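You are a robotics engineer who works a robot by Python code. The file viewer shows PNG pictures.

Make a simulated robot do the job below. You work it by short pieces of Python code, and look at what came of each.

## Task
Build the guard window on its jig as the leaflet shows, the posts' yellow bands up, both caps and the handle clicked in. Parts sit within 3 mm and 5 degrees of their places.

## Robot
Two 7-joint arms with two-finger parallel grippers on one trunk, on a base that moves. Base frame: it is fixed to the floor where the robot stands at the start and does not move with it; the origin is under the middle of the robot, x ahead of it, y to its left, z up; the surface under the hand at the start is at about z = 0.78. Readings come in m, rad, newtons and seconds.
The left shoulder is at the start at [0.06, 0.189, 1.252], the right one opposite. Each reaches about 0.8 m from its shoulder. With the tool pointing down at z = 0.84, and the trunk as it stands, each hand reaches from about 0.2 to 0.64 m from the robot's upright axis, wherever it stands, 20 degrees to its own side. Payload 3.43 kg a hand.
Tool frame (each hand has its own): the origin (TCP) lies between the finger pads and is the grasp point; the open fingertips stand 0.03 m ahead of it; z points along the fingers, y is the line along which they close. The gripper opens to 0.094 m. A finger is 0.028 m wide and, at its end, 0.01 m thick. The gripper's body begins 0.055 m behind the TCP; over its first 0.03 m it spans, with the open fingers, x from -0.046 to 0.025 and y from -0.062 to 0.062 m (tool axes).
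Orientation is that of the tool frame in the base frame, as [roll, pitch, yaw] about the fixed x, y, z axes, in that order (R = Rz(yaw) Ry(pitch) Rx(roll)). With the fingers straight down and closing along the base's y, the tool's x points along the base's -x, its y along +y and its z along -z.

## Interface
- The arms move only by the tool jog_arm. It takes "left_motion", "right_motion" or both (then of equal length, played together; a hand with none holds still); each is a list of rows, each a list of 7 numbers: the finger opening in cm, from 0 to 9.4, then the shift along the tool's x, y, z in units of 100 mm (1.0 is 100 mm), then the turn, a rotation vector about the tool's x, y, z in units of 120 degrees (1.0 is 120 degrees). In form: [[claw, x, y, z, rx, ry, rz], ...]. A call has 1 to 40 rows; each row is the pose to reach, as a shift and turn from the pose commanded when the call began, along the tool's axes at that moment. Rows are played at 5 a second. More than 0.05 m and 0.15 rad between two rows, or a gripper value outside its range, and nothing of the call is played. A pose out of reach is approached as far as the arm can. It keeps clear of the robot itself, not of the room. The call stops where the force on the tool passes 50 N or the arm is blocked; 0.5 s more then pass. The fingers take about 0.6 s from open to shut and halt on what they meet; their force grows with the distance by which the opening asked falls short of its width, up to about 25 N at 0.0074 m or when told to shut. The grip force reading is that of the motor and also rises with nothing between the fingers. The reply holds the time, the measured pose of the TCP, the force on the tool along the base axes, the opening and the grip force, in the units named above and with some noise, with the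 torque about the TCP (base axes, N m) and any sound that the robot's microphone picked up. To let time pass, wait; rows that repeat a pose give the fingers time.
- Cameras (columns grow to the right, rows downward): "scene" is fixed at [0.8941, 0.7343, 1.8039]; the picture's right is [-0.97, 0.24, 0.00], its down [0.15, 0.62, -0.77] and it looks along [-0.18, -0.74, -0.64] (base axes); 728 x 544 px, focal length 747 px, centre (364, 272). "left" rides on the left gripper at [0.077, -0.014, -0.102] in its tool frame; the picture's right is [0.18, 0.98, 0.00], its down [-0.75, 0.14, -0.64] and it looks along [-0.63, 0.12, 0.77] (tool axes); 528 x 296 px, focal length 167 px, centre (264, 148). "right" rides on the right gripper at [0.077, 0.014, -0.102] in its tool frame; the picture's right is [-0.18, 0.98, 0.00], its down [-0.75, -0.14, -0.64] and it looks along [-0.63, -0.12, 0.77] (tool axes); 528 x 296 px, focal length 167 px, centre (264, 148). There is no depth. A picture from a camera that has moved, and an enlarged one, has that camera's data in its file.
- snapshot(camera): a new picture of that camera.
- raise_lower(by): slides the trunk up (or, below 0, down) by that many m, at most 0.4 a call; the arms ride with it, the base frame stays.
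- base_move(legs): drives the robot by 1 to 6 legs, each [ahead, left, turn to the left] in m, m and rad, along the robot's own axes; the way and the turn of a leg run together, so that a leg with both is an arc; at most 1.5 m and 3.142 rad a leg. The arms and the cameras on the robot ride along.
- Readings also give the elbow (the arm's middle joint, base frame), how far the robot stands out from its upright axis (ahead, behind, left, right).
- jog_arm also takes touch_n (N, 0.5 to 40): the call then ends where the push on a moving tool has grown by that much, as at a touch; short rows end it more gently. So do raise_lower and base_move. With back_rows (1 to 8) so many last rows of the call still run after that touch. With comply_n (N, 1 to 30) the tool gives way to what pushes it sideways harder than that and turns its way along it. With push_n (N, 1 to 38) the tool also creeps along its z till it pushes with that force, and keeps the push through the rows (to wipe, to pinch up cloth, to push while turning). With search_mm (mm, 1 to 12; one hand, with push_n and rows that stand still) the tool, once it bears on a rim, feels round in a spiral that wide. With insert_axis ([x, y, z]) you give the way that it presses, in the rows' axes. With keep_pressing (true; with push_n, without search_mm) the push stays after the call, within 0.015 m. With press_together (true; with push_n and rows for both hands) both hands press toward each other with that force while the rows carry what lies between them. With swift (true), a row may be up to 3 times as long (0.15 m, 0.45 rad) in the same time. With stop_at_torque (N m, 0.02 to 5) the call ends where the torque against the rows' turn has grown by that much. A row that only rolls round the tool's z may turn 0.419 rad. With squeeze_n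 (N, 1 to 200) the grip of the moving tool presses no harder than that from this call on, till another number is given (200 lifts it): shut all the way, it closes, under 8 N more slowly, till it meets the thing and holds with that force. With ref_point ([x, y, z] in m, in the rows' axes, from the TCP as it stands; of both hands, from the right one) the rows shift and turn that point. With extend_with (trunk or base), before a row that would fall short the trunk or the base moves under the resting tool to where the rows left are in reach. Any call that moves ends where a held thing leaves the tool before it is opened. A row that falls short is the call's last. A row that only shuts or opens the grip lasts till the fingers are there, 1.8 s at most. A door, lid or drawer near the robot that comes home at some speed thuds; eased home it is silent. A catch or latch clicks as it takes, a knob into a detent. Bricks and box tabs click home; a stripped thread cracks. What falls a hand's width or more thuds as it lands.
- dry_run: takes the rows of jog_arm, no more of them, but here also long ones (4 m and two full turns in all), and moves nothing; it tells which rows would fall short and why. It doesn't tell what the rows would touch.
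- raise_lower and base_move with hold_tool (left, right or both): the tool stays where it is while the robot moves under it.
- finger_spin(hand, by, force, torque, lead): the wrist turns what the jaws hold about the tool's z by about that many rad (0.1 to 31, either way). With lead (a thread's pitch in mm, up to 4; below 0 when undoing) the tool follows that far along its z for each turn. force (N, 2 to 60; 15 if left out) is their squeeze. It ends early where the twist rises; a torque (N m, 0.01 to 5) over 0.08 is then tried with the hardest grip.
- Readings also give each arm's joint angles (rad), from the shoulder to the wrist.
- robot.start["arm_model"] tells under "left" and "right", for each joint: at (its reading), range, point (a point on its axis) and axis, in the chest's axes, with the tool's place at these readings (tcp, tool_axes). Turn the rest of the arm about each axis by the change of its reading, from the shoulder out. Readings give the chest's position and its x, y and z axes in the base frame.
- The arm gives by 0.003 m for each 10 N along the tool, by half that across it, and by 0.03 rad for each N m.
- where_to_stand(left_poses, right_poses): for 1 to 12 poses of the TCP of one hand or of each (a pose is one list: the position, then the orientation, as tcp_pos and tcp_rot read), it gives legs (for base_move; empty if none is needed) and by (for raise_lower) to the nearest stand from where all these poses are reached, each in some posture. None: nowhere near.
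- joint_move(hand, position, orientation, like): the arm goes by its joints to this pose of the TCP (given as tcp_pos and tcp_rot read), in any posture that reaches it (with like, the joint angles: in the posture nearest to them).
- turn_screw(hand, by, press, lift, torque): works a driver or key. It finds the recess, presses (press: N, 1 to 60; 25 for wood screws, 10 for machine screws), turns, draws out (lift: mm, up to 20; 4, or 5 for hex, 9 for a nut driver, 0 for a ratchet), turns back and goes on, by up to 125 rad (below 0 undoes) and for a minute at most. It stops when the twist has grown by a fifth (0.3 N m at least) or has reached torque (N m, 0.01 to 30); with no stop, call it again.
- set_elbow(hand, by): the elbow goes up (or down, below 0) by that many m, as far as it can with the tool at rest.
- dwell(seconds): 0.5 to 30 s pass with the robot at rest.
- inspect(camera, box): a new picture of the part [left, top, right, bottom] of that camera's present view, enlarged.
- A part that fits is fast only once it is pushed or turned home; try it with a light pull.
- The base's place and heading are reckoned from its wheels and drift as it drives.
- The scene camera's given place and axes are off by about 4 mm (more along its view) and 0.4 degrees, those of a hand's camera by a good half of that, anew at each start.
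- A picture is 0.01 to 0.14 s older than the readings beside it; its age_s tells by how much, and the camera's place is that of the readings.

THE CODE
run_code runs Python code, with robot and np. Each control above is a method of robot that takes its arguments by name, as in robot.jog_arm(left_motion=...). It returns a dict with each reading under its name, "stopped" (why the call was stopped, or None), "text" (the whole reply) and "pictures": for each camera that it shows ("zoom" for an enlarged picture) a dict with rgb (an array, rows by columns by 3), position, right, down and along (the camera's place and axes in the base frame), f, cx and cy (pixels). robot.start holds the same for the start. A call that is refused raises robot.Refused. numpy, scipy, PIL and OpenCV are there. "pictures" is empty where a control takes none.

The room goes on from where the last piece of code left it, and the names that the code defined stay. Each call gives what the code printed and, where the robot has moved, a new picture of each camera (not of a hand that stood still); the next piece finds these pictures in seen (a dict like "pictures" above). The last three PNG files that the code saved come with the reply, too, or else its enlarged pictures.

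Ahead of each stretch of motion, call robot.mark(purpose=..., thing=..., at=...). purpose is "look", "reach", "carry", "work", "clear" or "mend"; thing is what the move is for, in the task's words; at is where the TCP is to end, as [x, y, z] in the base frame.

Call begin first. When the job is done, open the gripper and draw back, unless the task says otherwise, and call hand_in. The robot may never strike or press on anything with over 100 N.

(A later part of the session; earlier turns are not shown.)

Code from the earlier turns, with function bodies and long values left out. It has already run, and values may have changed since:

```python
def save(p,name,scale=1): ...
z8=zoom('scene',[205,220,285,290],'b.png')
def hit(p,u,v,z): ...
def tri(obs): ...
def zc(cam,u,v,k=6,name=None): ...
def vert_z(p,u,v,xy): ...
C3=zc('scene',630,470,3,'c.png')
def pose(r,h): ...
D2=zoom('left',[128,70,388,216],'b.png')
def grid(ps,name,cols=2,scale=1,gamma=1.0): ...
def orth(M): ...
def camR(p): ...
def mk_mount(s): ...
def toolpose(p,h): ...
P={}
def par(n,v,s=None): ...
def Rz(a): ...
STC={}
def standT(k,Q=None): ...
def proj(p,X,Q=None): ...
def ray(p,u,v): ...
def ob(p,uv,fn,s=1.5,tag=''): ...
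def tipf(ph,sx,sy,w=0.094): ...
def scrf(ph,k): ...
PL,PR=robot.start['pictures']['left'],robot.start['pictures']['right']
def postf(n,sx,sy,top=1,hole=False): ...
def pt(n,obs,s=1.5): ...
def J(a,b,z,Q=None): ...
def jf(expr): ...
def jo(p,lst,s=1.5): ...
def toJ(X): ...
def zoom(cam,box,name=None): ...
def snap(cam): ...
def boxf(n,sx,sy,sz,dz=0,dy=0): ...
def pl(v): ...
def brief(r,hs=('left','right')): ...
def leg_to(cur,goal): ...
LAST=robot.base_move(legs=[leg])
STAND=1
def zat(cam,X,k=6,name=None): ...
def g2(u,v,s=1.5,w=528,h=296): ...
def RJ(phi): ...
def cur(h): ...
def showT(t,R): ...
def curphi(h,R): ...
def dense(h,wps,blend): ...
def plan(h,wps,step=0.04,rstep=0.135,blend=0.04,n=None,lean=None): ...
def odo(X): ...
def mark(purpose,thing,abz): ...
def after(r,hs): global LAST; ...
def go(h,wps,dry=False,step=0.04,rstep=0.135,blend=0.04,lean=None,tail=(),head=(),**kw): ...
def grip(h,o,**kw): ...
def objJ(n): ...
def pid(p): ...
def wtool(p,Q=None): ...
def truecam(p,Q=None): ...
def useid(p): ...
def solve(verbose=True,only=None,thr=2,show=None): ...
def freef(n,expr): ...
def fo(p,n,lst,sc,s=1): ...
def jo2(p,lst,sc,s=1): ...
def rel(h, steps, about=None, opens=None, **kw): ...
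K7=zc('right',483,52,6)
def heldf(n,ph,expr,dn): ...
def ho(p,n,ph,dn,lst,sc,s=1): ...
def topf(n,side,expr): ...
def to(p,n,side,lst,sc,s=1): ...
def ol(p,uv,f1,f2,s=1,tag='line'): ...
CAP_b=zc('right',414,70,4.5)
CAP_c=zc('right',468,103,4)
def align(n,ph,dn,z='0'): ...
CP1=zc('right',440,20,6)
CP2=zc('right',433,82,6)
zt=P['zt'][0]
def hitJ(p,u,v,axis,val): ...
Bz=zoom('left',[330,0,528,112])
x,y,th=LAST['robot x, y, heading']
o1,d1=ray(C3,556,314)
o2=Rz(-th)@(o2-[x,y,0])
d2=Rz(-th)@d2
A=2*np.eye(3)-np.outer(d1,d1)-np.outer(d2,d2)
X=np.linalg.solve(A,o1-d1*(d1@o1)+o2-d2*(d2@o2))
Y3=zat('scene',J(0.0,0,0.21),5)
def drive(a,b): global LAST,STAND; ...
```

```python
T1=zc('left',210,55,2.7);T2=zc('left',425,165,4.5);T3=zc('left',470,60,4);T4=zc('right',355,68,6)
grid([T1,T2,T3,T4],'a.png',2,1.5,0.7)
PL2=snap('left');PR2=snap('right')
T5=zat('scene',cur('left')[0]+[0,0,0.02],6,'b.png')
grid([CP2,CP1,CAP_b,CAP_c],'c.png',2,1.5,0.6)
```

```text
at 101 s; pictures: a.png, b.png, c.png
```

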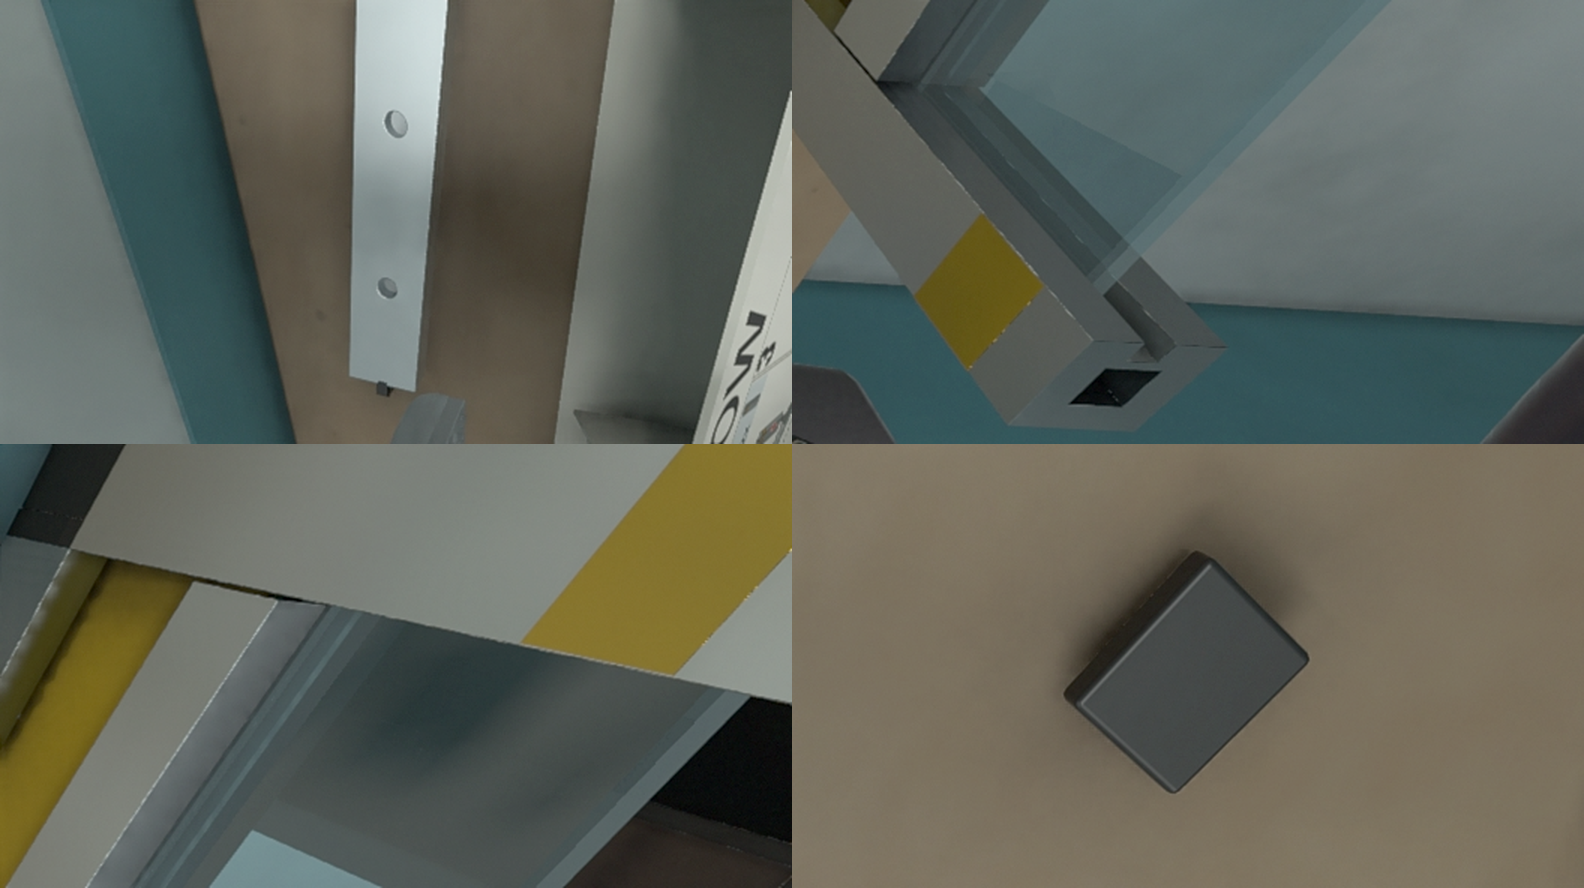

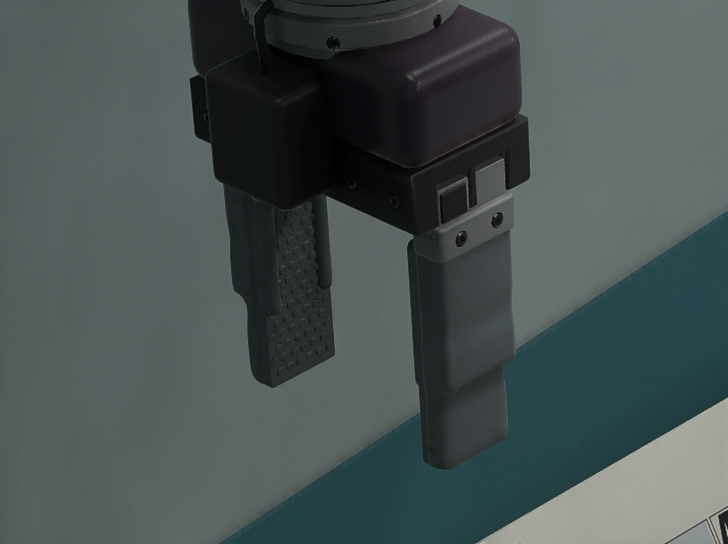

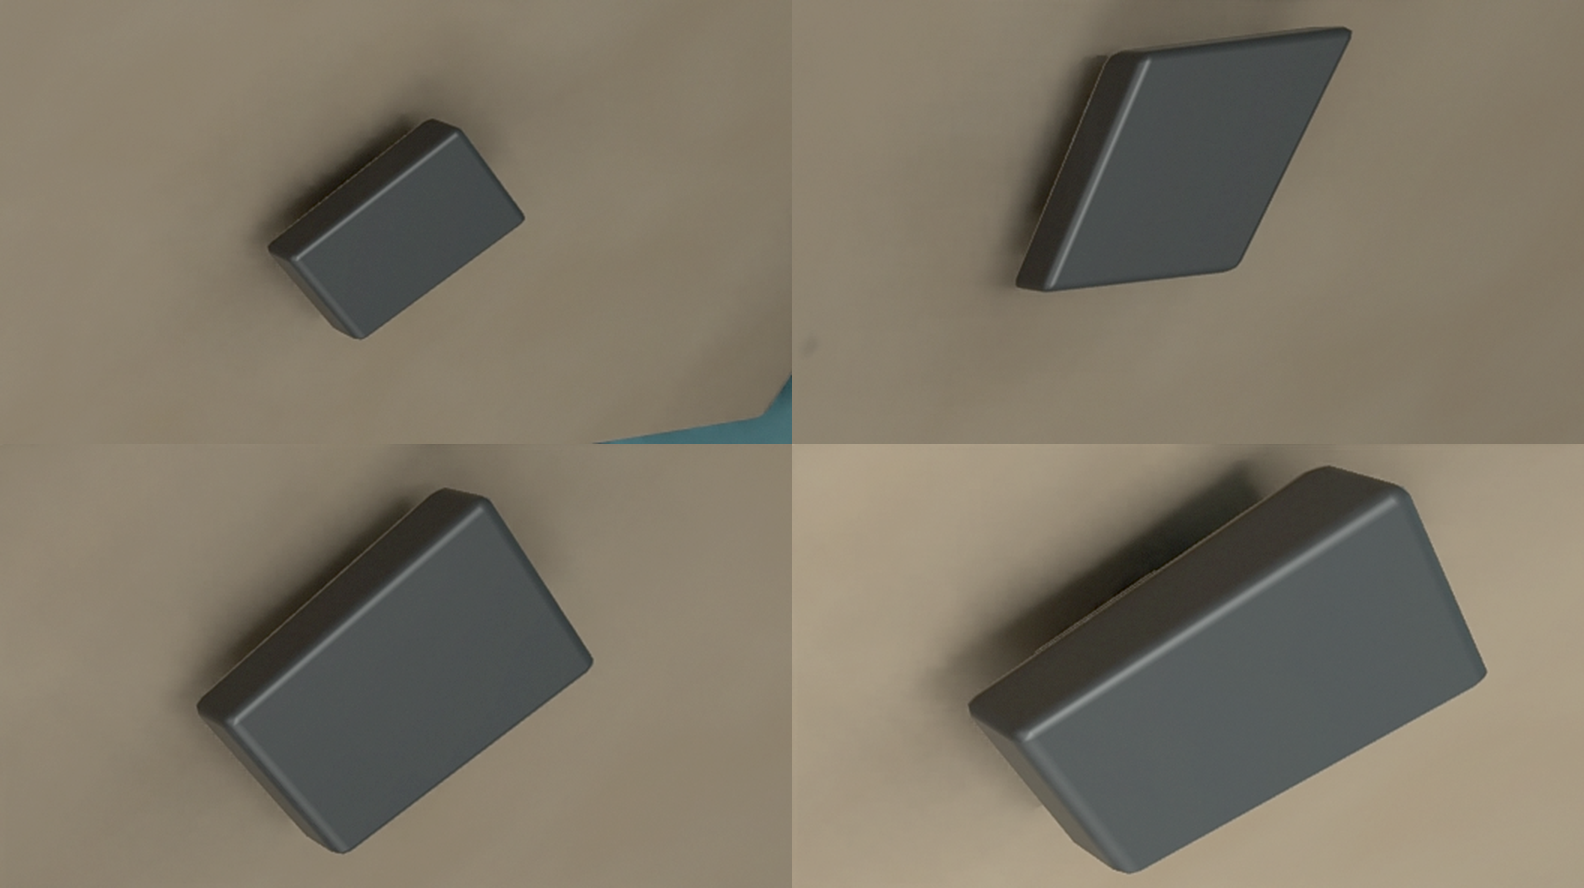

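```python
def capf(n,sx,sy,sz):
    def f(Q):
        a=Q[n];d=Q['capd'];v=Rz(a[2])@[sx*d[0],sy*d[0],0];return J(a[0]+v[0],a[1]+v[1],d[1]-(1-sz)*d[2],Q)
    return f
par('capd',[0.0195,0.03,0.012],[0.001,0.02,0.01]);par('cap2',[-0.47,-0.365,0.6]);par('cap1',[-0.337,-0.316,0.0])
CO=dict(A=(1,-1),B=(-1,-1),C=(-1,1),D=(1,1))
def co(p,n,sc,top,bot={},s=1.5):
    for k,uv in top.items(): ob(p,g2(*uv,sc),capf(n,*CO[k],1),s,n+k)
    for k,uv in bot.items(): ob(p,g2(*uv,sc),capf(n,*CO[k],0),s,n+k+'b')
co(T4,'cap2',1.5,dict(A=(1211,560),B=(1309,659),C=(1174,793),D=(1078,706)),dict(A=(1196,550),D=(1064,693)))
co(CP2,'cap2',1.5,dict(A=(459,129),B=(525,218),C=(361,339),D=(291,260)),dict(A=(431,118),D=(268,248)))
co(CAP_b,'cap2',1.5,dict(A=(486,499),B=(594,662),C=(343,854),D=(229,723)),dict(A=(443,487),D=(196,707)))
co(CAP_c,'cap2',1.5,dict(A=(1402,489),B=(1488,675),C=(1130,873),D=(1018,740)),dict(A=(1325,464),D=(968,707)),2)
co(K7,'cap2',2,dict(A=(714,100),B=(742,308),C=(411,507),D=(370,324)),dict(A=(649,90),D=(313,315),C=(358,492)))
co(CP1,'cap1',1.5,dict(D=(1146,54),A=(1352,31),B=(1236,269),C=(1048,290)),dict(C=(1015,286)))
g=J(-0.04,-0.425,0);par('top',[g[0],g[1],P['jig'][2]-0.17]);par('topd',[0.0984,0.0199,0.0293,0],[0.0003,0.0003,0.003,0.0001]);par('hs',[0.035],[0.01])
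ob(z8,(301,408),boxf('top',1,1,0),2.5,'top');ob(z8,(292,325),boxf('top',1,1,1),2,'top');ob(z8,(205,260),boxf('top',1,-1,1),2,'top')
ol(z8,(396,268),boxf('top',1,1,1),boxf('top',-1,1,1),2);ol(z8,(355,180),boxf('top',1,-1,1),boxf('top',-1,-1,1),2)
ob(T1,g2(349,376),boxf('top',1,-1,1),0.7,'top');ob(T1,g2(415,390),boxf('top',1,1,1),0.7,'top')
ol(T1,g2(356,2),boxf('top',1,-1,1),boxf('top',-1,-1,1),0.7);ol(T1,g2(448,2),boxf('top',1,1,1),boxf('top',-1,1,1),0.7)
def holef(s): return lambda Q: boxf('top',s*Q['hs'][0]/Q['topd'][0],0,1)(Q)
ob(T1,g2(396,124),holef(-1),0.7,'hole');ob(T1,g2(387.5,287.5),holef(1),0.7,'hole')
to(T2,'tL4',1,[((1094,342),'-w,-w'),((1228,347),'-w,w'),((1135,430),'w,w'),((1010,424),'w,-w')],1.5)
to(Y3,'tL4',1,[((119,582),'w,-w'),((273,655),'w,w'),((378,558),'-w,w'),((226,487),'-w,-w'),((195,574),'h,-h'),((260,605),'h,h'),((304,564),'-h,h'),((240,533),'-h,-h')],1.5)
to(Y3,'tR4',-1,[((709,52),'w,-w'),((852,109),'w,w'),((938,31),'-w,w'),((775,44),'h,-h'),((836,68),'h,h'),((872,36),'-h,h'),((811,12),'-h,-h')],1.5)
jo2(T3,[((70,548),'-rl,-w,ht')],1.5)
ob(T5,(272,388),tipf(PL2,-1,-1,0.0649),2,'tip5');ob(T5,(334,354),tipf(PL2,1,-1,0.0649),2,'tip5');ob(T5,(423,461),tipf(PL2,-1,1,0.0649),2,'tip5')
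solve(thr=1.8,show=['cap1','cap2','capd','top','topd','hs','st1','st2','tL4','tR4'])
print(objJ('top'))
print('glass top front edge',hitJ(T2,*g2(1104,293),1,0.003),hitJ(T2,*g2(1394,1),1,0.003),hitJ(T3,*g2(751,697),1,0.003),hitJ(T3,*g2(562,886),1,0.003))
print('mid rail top back',hitJ(T2,*g2(878,81),1,-0.02),hitJ(T3,*g2(277,601),1,-0.02))
```

```text
st1 [-0.0013 -0.0001 -0.0011] +- [0.0006 0.0005 0.0011]
st2 [-0.0037 -0.0036 -0.002 ] +- [0.0009 0.0009 0.0018]
capd [0.0193 0.02   0.0088] +- [0.0001 0.0008 0.0002]
cap2 [-0.462  -0.373   0.7824] +- [0.0006 0.001  0.0031]
cap1 [-0.3316 -0.3299 -0.096 ] +- [0.0005 0.001  0.0069]
top [ 0.7909 -0.5573  0.5176] +- [0.0008 0.0009 0.003 ]
topd [ 0.0984  0.02    0.0285 -0.    ] +- [0.0003 0.0002 0.0006 0.0001]
hs [0.0398] +- [0.0004]
tL4 [-0.0003 -0.0004  0.0032] +- [0.0002 0.0002 0.005 ]
tR4 [ 0.0001 -0.0003 -0.0072] +- [0.0003 0.0002 0.0086]
[('L+w,-w,ht', [-0.1, -2.5]), ('-L-w,w,ht', [0.3, -2.6]), ('hm-l,w,0', [-0.2, 2.9])]
(np.float64(-0.04068232891146024), np.float64(-0.4256631999969698), np.float64(-10.026518963312373))
glass top front edge [0.1051 0.003  0.2213] [0.0009 0.003  0.222 ] [-0.0975  0.003   0.2218] [-0.0575  0.003   0.2212]
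mid rail top back [ 0.0985 -0.02    0.1313] [-0.0981 -0.02    0.1308]
at 101 s; pictures: none, as the robot has not moved
```

```python
ta,tb,tp=objJ('top')
W=[(ta,-0.395,0.315,180+tp,6.2),(ta,tb,0.2),(ta,tb,0.10,180+tp,6.2)]
go('left',W+[(ta,tb,0.036)],dry=True)
mark('reach','top rail',(ta,tb,0.037))
go('left',W,blend=0.04)
T6=snap('left');grid([T6],'a.png',1,2.5,0.8);print(LAST['chest position'],LAST['left_elbow'])
```

```text
11 every row is in reach
10 rows
t 103.2 stopped: None
  left [0.7923, -0.5542, 0.88] [-3.14, -0.004, -2.62] F [-0.2, 0.4, -0.1] M [-0.01, -0.01, 0.0] w 0.0622 0.1 q [-0.255, 1.304, 0.283, 0.798, 0.002, 0.756, 1.648]
   left joints allow a turn about the tool's z of: [4.538, -1.222]
   left J [-0.0429 -0.4239  0.0997] phi 170.22 zlean(a,b) mrad [-0.4 -0.1]
[0.3846, -0.1567, 1.2542] [0.7017, -0.3586, 1.26]
at 103 s; pictures: scene, left, a.png
```

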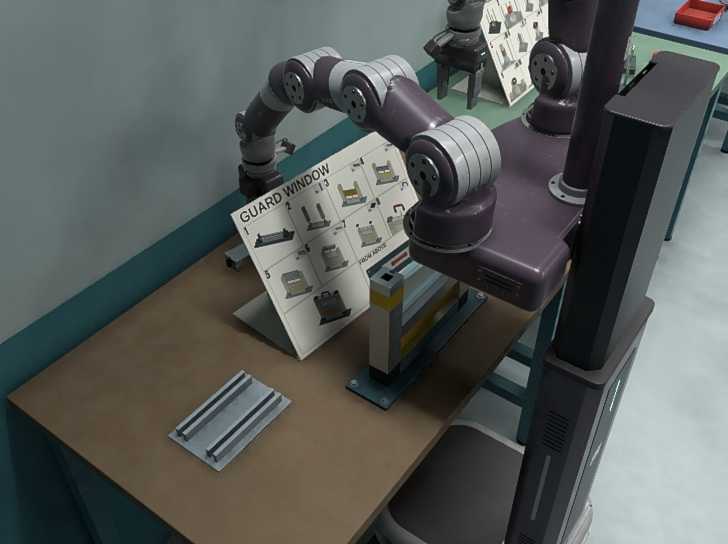

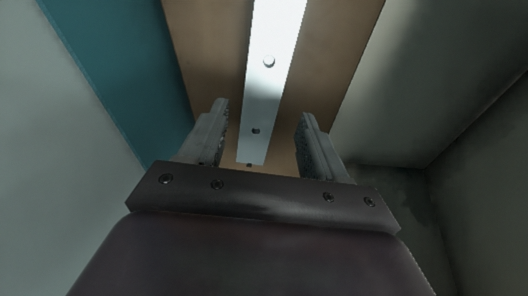

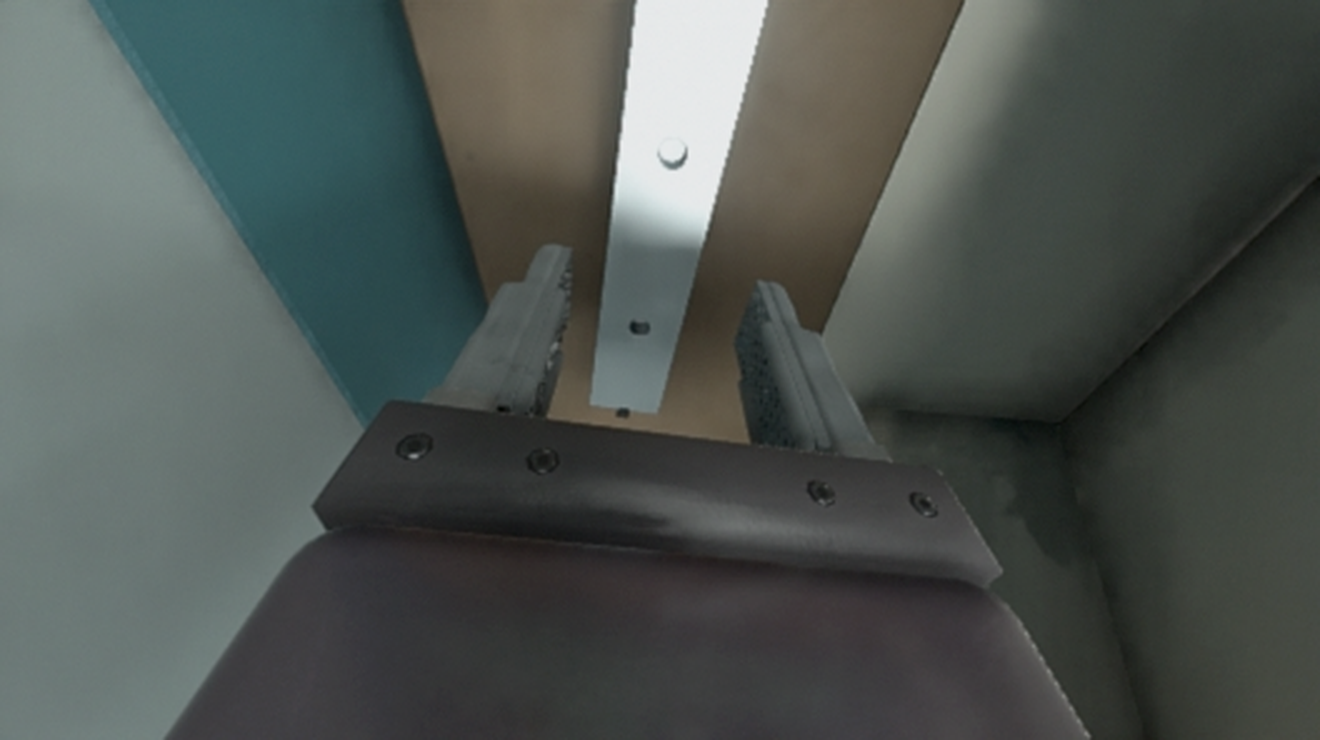

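```python
ob(T6,g2(590,405,2.5),boxf('top',1,-1,1),0.5,'top');ob(T6,g2(659,413,2.5),boxf('top',1,1,1),0.5,'top')
ol(T6,g2(635,2,2.5),boxf('top',1,-1,1),boxf('top',-1,-1,1),0.5);ol(T6,g2(768,2,2.5),boxf('top',1,1,1),boxf('top',-1,1,1),0.5)
ob(T6,g2(672.5,153.5,2.5),holef(-1),0.5,'hole');ob(T6,g2(639.5,327.5,2.5),holef(1),0.5,'hole')
T7=zc('left',269,61,6)
solve(thr=1.8,show=['top','topd','hs','st2',pid(T6)])
ta,tb,tp=objJ('top');print(ta,tb,tp)
go('left',[(ta,tb,0.037,180+tp,5.6)],step=0.022)
t,R=cur('left');off=R.T@(boxf('top',0,0,1)(P)-t);print(off)
assert abs(off[1])<0.0025 and off[2]>0.0045
r=grip('left',0)
assert 0.035<r['left_width']<0.0415
t,R=cur('left');toff=R.T@(boxf('top',0,0,0)(P)-t);tj=toJ(t)
mark('carry','top rail',(0,0,0.251))
go('left',[(tj[0],tj[1],0.2),(-0.035,-0.385,0.335,173),(-0.01,-0.28,0.35,178),(0,-0.12,0.335,180)],blend=0.035,lean='keep')
T8=snap('left');grid([T8,T7],'a.png',1,2,0.8)
```

```text
st2 [-0.0035 -0.0031 -0.0019] +- [0.0009 0.0009 0.0017]
top [ 0.7908 -0.5576  0.5191] +- [0.0008 0.0009 0.0025]
topd [ 0.0984  0.0201  0.0283 -0.    ] +- [0.0003 0.0001 0.0006 0.0001]
hs [0.04] +- [0.0003]
e47 [ 0.0005  0.0006  0.0002  0.0004 -0.0003 -0.0005] +- [0.0005 0.0005 0.0005 0.0015 0.0015 0.0014]
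[('L+w,-w,ht', [-0.1, -2.5]), ('-L-w,w,ht', [0.3, -2.6]), ('hm-l,w,0', [-0.2, 2.9])]
-0.04082676128218525 -0.4258638777120071 -9.94335440636001
5 rows
t 104.8 stopped: None
  left [0.7954, -0.5572, 0.8173] [-3.139, 0.001, -2.628] F [0.7, 0.0, -0.4] M [0.0, 0.01, 0.0] w 0.0563 0.1 q [-0.253, 1.592, 0.169, 0.581, -0.002, 0.794, 1.641]
   left joints allow a turn about the tool's z of: [4.538, -1.222]
   left J [-0.0427 -0.4278  0.0374] phi 169.60 zlean(a,b) mrad [ 0.7 -3.3]
[-0.0015  0.0023  0.0091]
t 105.6 stopped: None
  left [0.7954, -0.5567, 0.8171] [-3.14, 0.003, -2.629] F [-1.0, 0.3, 1.6] M [-0.03, -0.02, 0.01] w 0.0397 24.6 q [-0.253, 1.593, 0.168, 0.579, -0.002, 0.798, 1.641]
   left joints allow a turn about the tool's z of: [4.538, -1.222]
   left J [-0.0416 -0.4268  0.0373] phi 169.67 zlean(a,b) mrad [ 1.  -0.4]
16 rows
t 109.4 stopped: None
  left [0.6303, -0.2925, 1.1143] [3.141, -0.004, -2.449] F [-0.6, -0.1, -2.0] M [0.01, -0.01, -0.01] w 0.0397 24.9 q [-0.407, -0.209, 0.641, 2.231, 0.005, 0.476, 1.967]
   left joints allow a turn about the tool's z of: [4.887, -0.873]
   left J [ 0.0004 -0.1201  0.3347] phi 179.93 zlean(a,b) mrad [-3.7  0.4]
at 109 s; pictures: scene, left, a.png
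```

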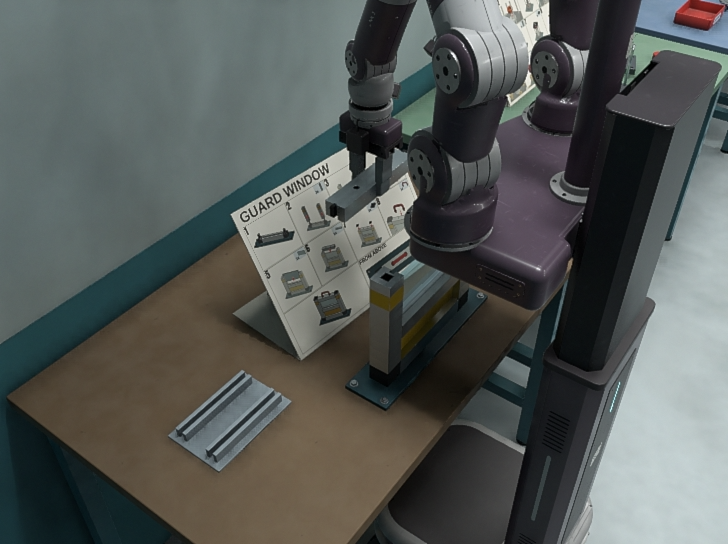

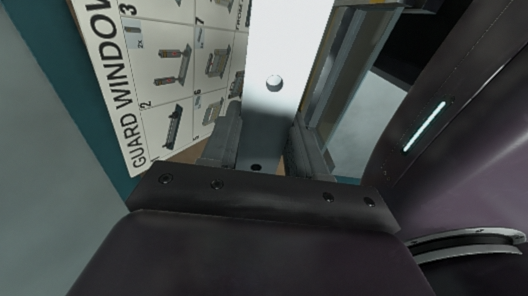

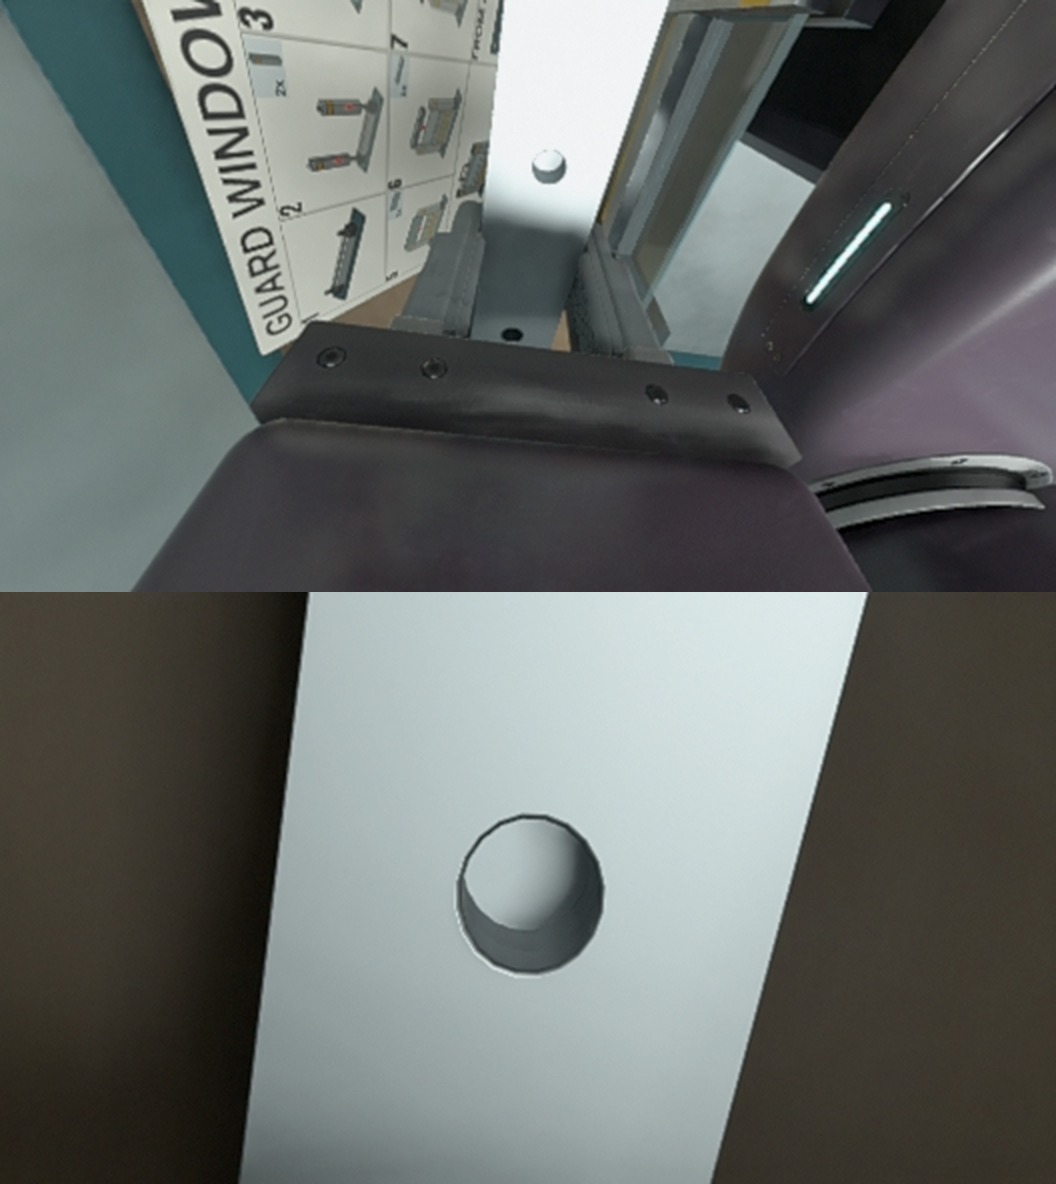

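```python
ca,cb,cp=P['cap2'][0],P['cap2'][1],np.degrees(P['cap2'][2])
mark('reach','first cap',(ca,cb,0.042))
go('right',[(ca,cb,0.085,cp,6.2)])
Q1=zat('right',J(ca,cb,0.02),3);grid([Q1],'a.png',1,2.5,0.6)
```

```text
10 rows
t 112.4 stopped: None
  right [0.4386, -0.7831, 0.8649] [3.14, -0.006, 1.475] F [1.0, -0.4, 0.1] M [0.01, 0.02, -0.04] w 0.0614 0.0 q [0.365, 1.225, 0.346, 0.988, 0.007, 0.585, 0.424]
   right joints allow a turn about the tool's z of: [2.443, -3.316]
   right J [-0.4619 -0.3733  0.0856] phi 44.60 zlean(a,b) mrad [4.8 2.2]
at 112 s; pictures: scene, right, a.png
```

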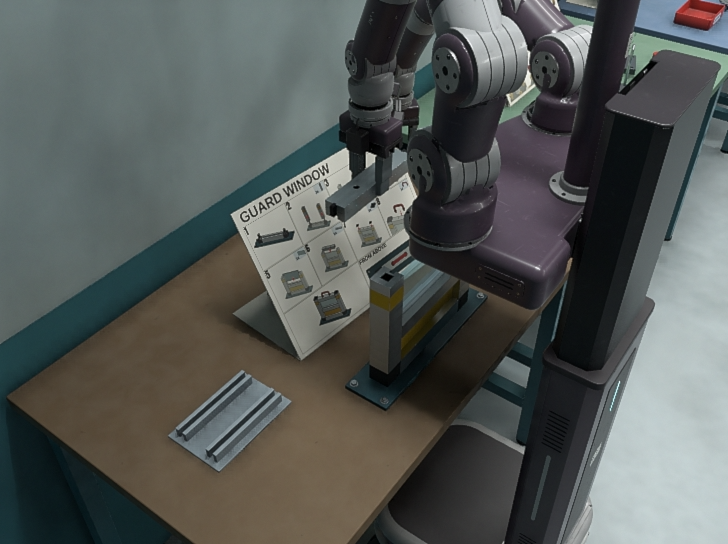

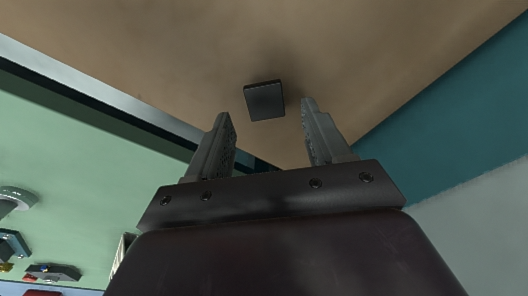

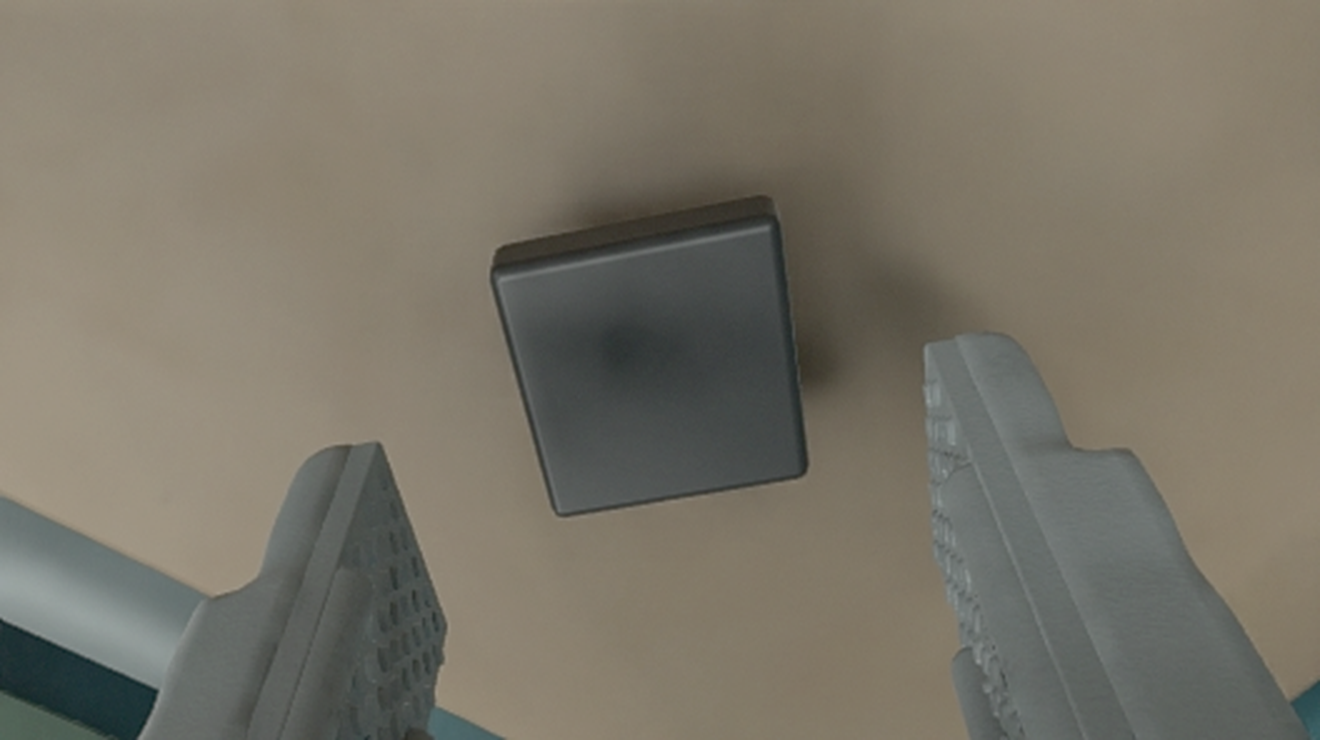

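```python
co(Q1,'cap2',2.5,dict(A=(777,216),B=(806,474),C=(555,515),D=(492,272)),dict(A=(770,197),D=(497,249)),1)
solve(thr=1.8,show=['cap2','capd','st2',pid(Q1)])
ca,cb,cp=P['cap2'][0],P['cap2'][1],np.degrees(P['cap2'][2])
go('right',[(ca,cb,P['capd'][1]+0.022,cp,5.2)],step=0.018)
Q2=zat('right',J(ca,cb,0.02),3.5);grid([Q2],'a.png',1,2.5,0.6)
```

```text
st2 [-0.0034 -0.0028 -0.0015] +- [0.0009 0.0008 0.0017]
capd [0.0193 0.0198 0.0088] +- [0.0001 0.0008 0.0002]
cap2 [-0.4621 -0.3732  0.781 ] +- [0.0005 0.0009 0.0028]
e52 [ 0.0003  0.0005 -0.0002  0.0002 -0.0001  0.0004] +- [0.0005 0.0005 0.0005 0.0015 0.0015 0.0015]
[('L+w,-w,ht', [-0.1, -2.5]), ('-L-w,w,ht', [0.2, -2.6]), ('hm-l,w,0', [-0.2, 2.9])]
5 rows
t 113.8 stopped: None
  right [0.4365, -0.7826, 0.8213] [-3.139, 0.002, 1.483] F [0.1, 0.0, -0.8] M [0.03, 0.02, 0.02] w 0.0513 0.1 q [0.365, 1.374, 0.316, 0.878, -0.005, 0.571, 0.428]
   right joints allow a turn about the tool's z of: [2.443, -3.316]
   right J [-0.4612 -0.3733  0.041 ] phi 45.28 zlean(a,b) mrad [-4.2 -1. ]
at 114 s; pictures: scene, right, a.png
```

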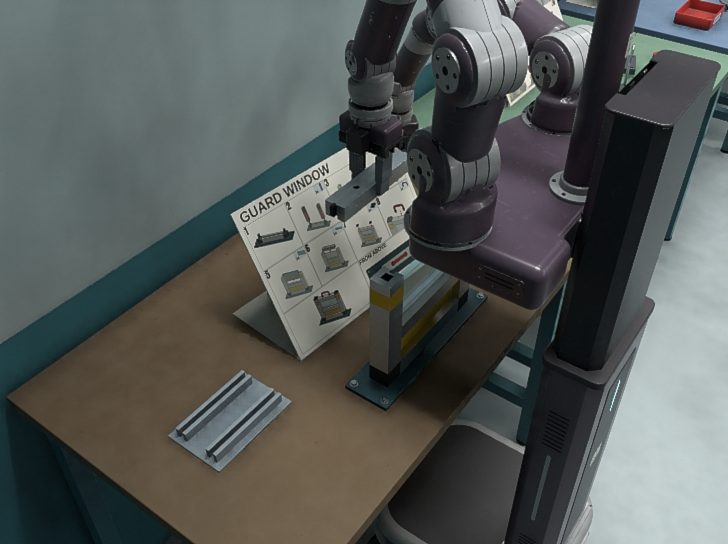

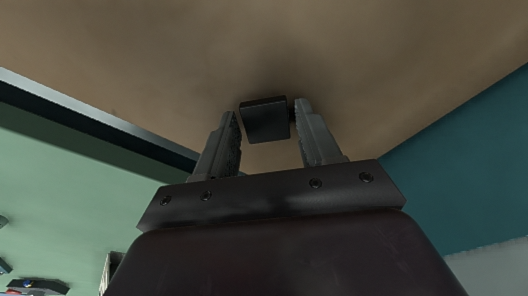

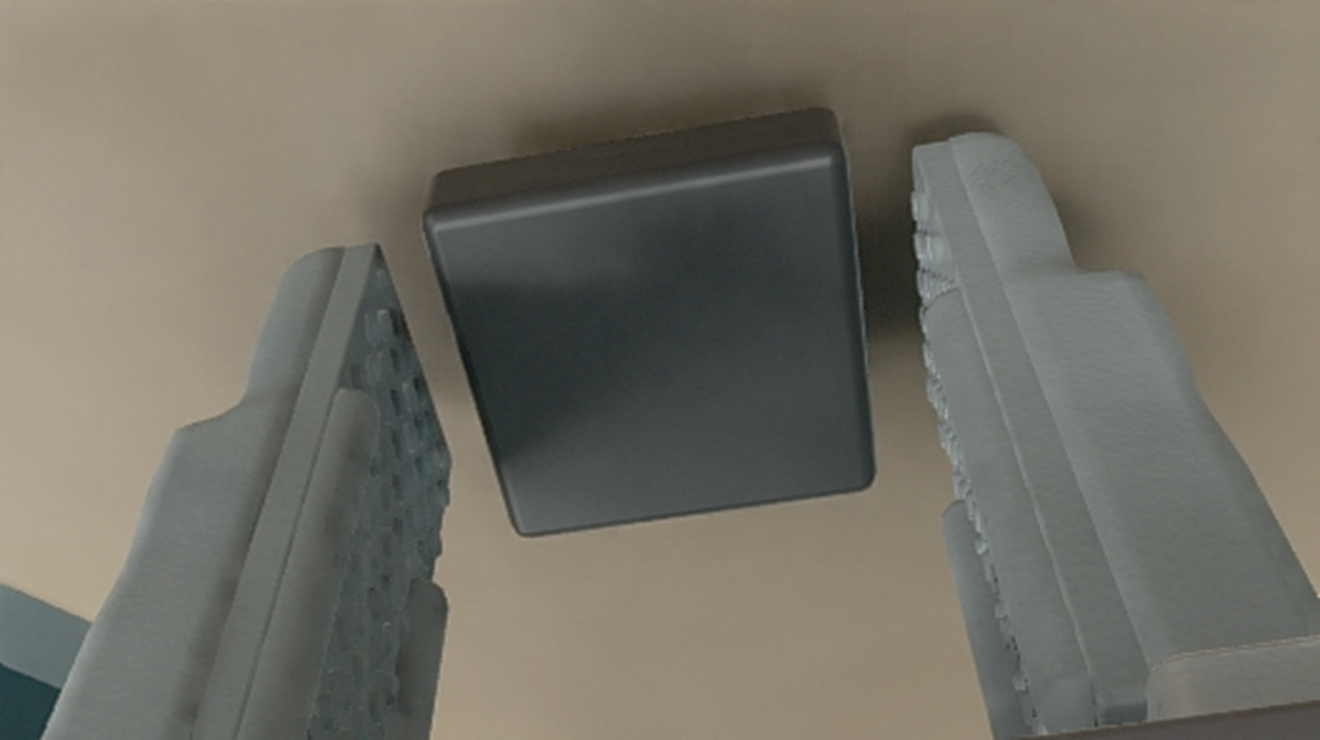

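```python
co(Q2,'cap2',2.5,dict(A=(842,144),B=(873,486),C=(518,535),D=(424,215)),dict(A=(829,108),D=(435,174)),1)
ob(Q2,g2(376,242,2.5),tipf(Q2,1,-1,0.0513),0.8,'tipq');ob(Q2,g2(912,148,2.5),tipf(Q2,1,1,0.0513),0.8,'tipq');ob(Q2,g2(453,463,2.5),tipf(Q2,-1,-1,0.0513),0.8,'tipq')
solve(thr=1.8,show=['cap2','capd','tip',pid(Q2)])
t,R=cur('right');off=R.T@(capf('cap2',0,0,1)(P)-t);print(off)
assert abs(off[1])<0.002 and 0.0203<off[2]<0.024
r=grip('right',0)
assert 0.036<r['right_width']<0.0415
mark('carry','first cap',(-0.12,0,0.275))
tj=toJ(t)
go('right',[(tj[0],tj[1],0.12),(-0.37,-0.125,0.31,0)],lean='keep')
mark('carry','top rail',(0,0,0.251))
drive(-0.10,0.26)
Q3=zc('right',264,120,3.5);U1=zc('left',270,90,1.7)
grid([Q3,U1],'a.png',1,2,0.7)
PL3=snap('left');U2=zat('scene',J(0.09,0,0.29),6);U3=zat('scene',J(-0.08,0,0.31),6)
grid([U2],'b.png',1,1.5,0.7);grid([U3],'c.png',1,1.5,0.7)
```

```text
tip [0.0138 0.0301 0.0008] +- [0.0001 0.0004 0.0001]
capd [0.0194 0.0195 0.0088] +- [0.0001 0.0007 0.0002]
cap2 [-0.4622 -0.3735  0.7804] +- [0.0005 0.0009 0.0025]
e53 [-0.0003 -0.0003  0.0006  0.0001  0.0001  0.0002] +- [0.0004 0.0004 0.0005 0.0015 0.0015 0.0014]
[('L+w,-w,ht', [-0.1, -2.5]), ('-L-w,w,ht', [0.3, -2.6]), ('hm-l,w,0', [-0.2, 2.9])]
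[-0.0002 -0.0002  0.0222]
t 114.4 stopped: None
  right [0.4362, -0.7825, 0.8211] [-3.137, 0.0, 1.483] F [1.3, -0.5, 0.7] M [0.01, 0.0, 0.01] w 0.0389 24.8 q [0.365, 1.375, 0.316, 0.878, -0.005, 0.574, 0.426]
   right joints allow a turn about the tool's z of: [2.443, -3.316]
   right J [-0.4616 -0.3733  0.041 ] phi 45.30 zlean(a,b) mrad [-3.3  0.4]
12 rows
t 117.4 stopped: None
  right [0.3502, -0.5314, 1.091] [3.14, 0.001, 0.693] F [-0.2, 0.1, -0.4] M [0.03, 0.02, 0.0] w 0.0389 25.1 q [0.367, -0.098, 0.611, 2.271, -0.002, 0.356, 1.215]
   right joints allow a turn about the tool's z of: [1.745, -4.189]
   right J [-0.369  -0.1253  0.3109] phi -0.19 zlean(a,b) mrad [-1.6 -1. ]
[-0.11820224251900485, 0.004074488931823684, 0.0]
t 119.2 stopped: None
  left [0.5575, -0.1984, 1.1154] [-3.14, -0.004, -2.449] F [0.1, 0.0, -2.6] M [-0.04, 0.02, -0.05] w 0.0397 24.8 q [-0.407, -0.211, 0.639, 2.232, 0.005, 0.478, 1.967]
  right [0.2766, -0.4369, 1.0913] [3.138, 0.001, 0.691] F [-0.6, 0.4, -0.4] M [0.03, -0.02, -0.03] w 0.0389 25.2 q [0.368, -0.101, 0.611, 2.272, -0.002, 0.354, 1.213]
   
[0.3141, -0.0574, -0.874] [0.3121, -0.0613, 1.2586]
left J [ 0.0054 -0.0019  0.3357] phi 179.91 zlean(a,b) mrad [-1.9 -1.9]
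right J [-0.3667 -0.0063  0.3122] phi -0.21 zlean(a,b) mrad [-4.5 -2.1]
at 119 s; pictures: scene, right, left, a.png, b.png, c.png
```

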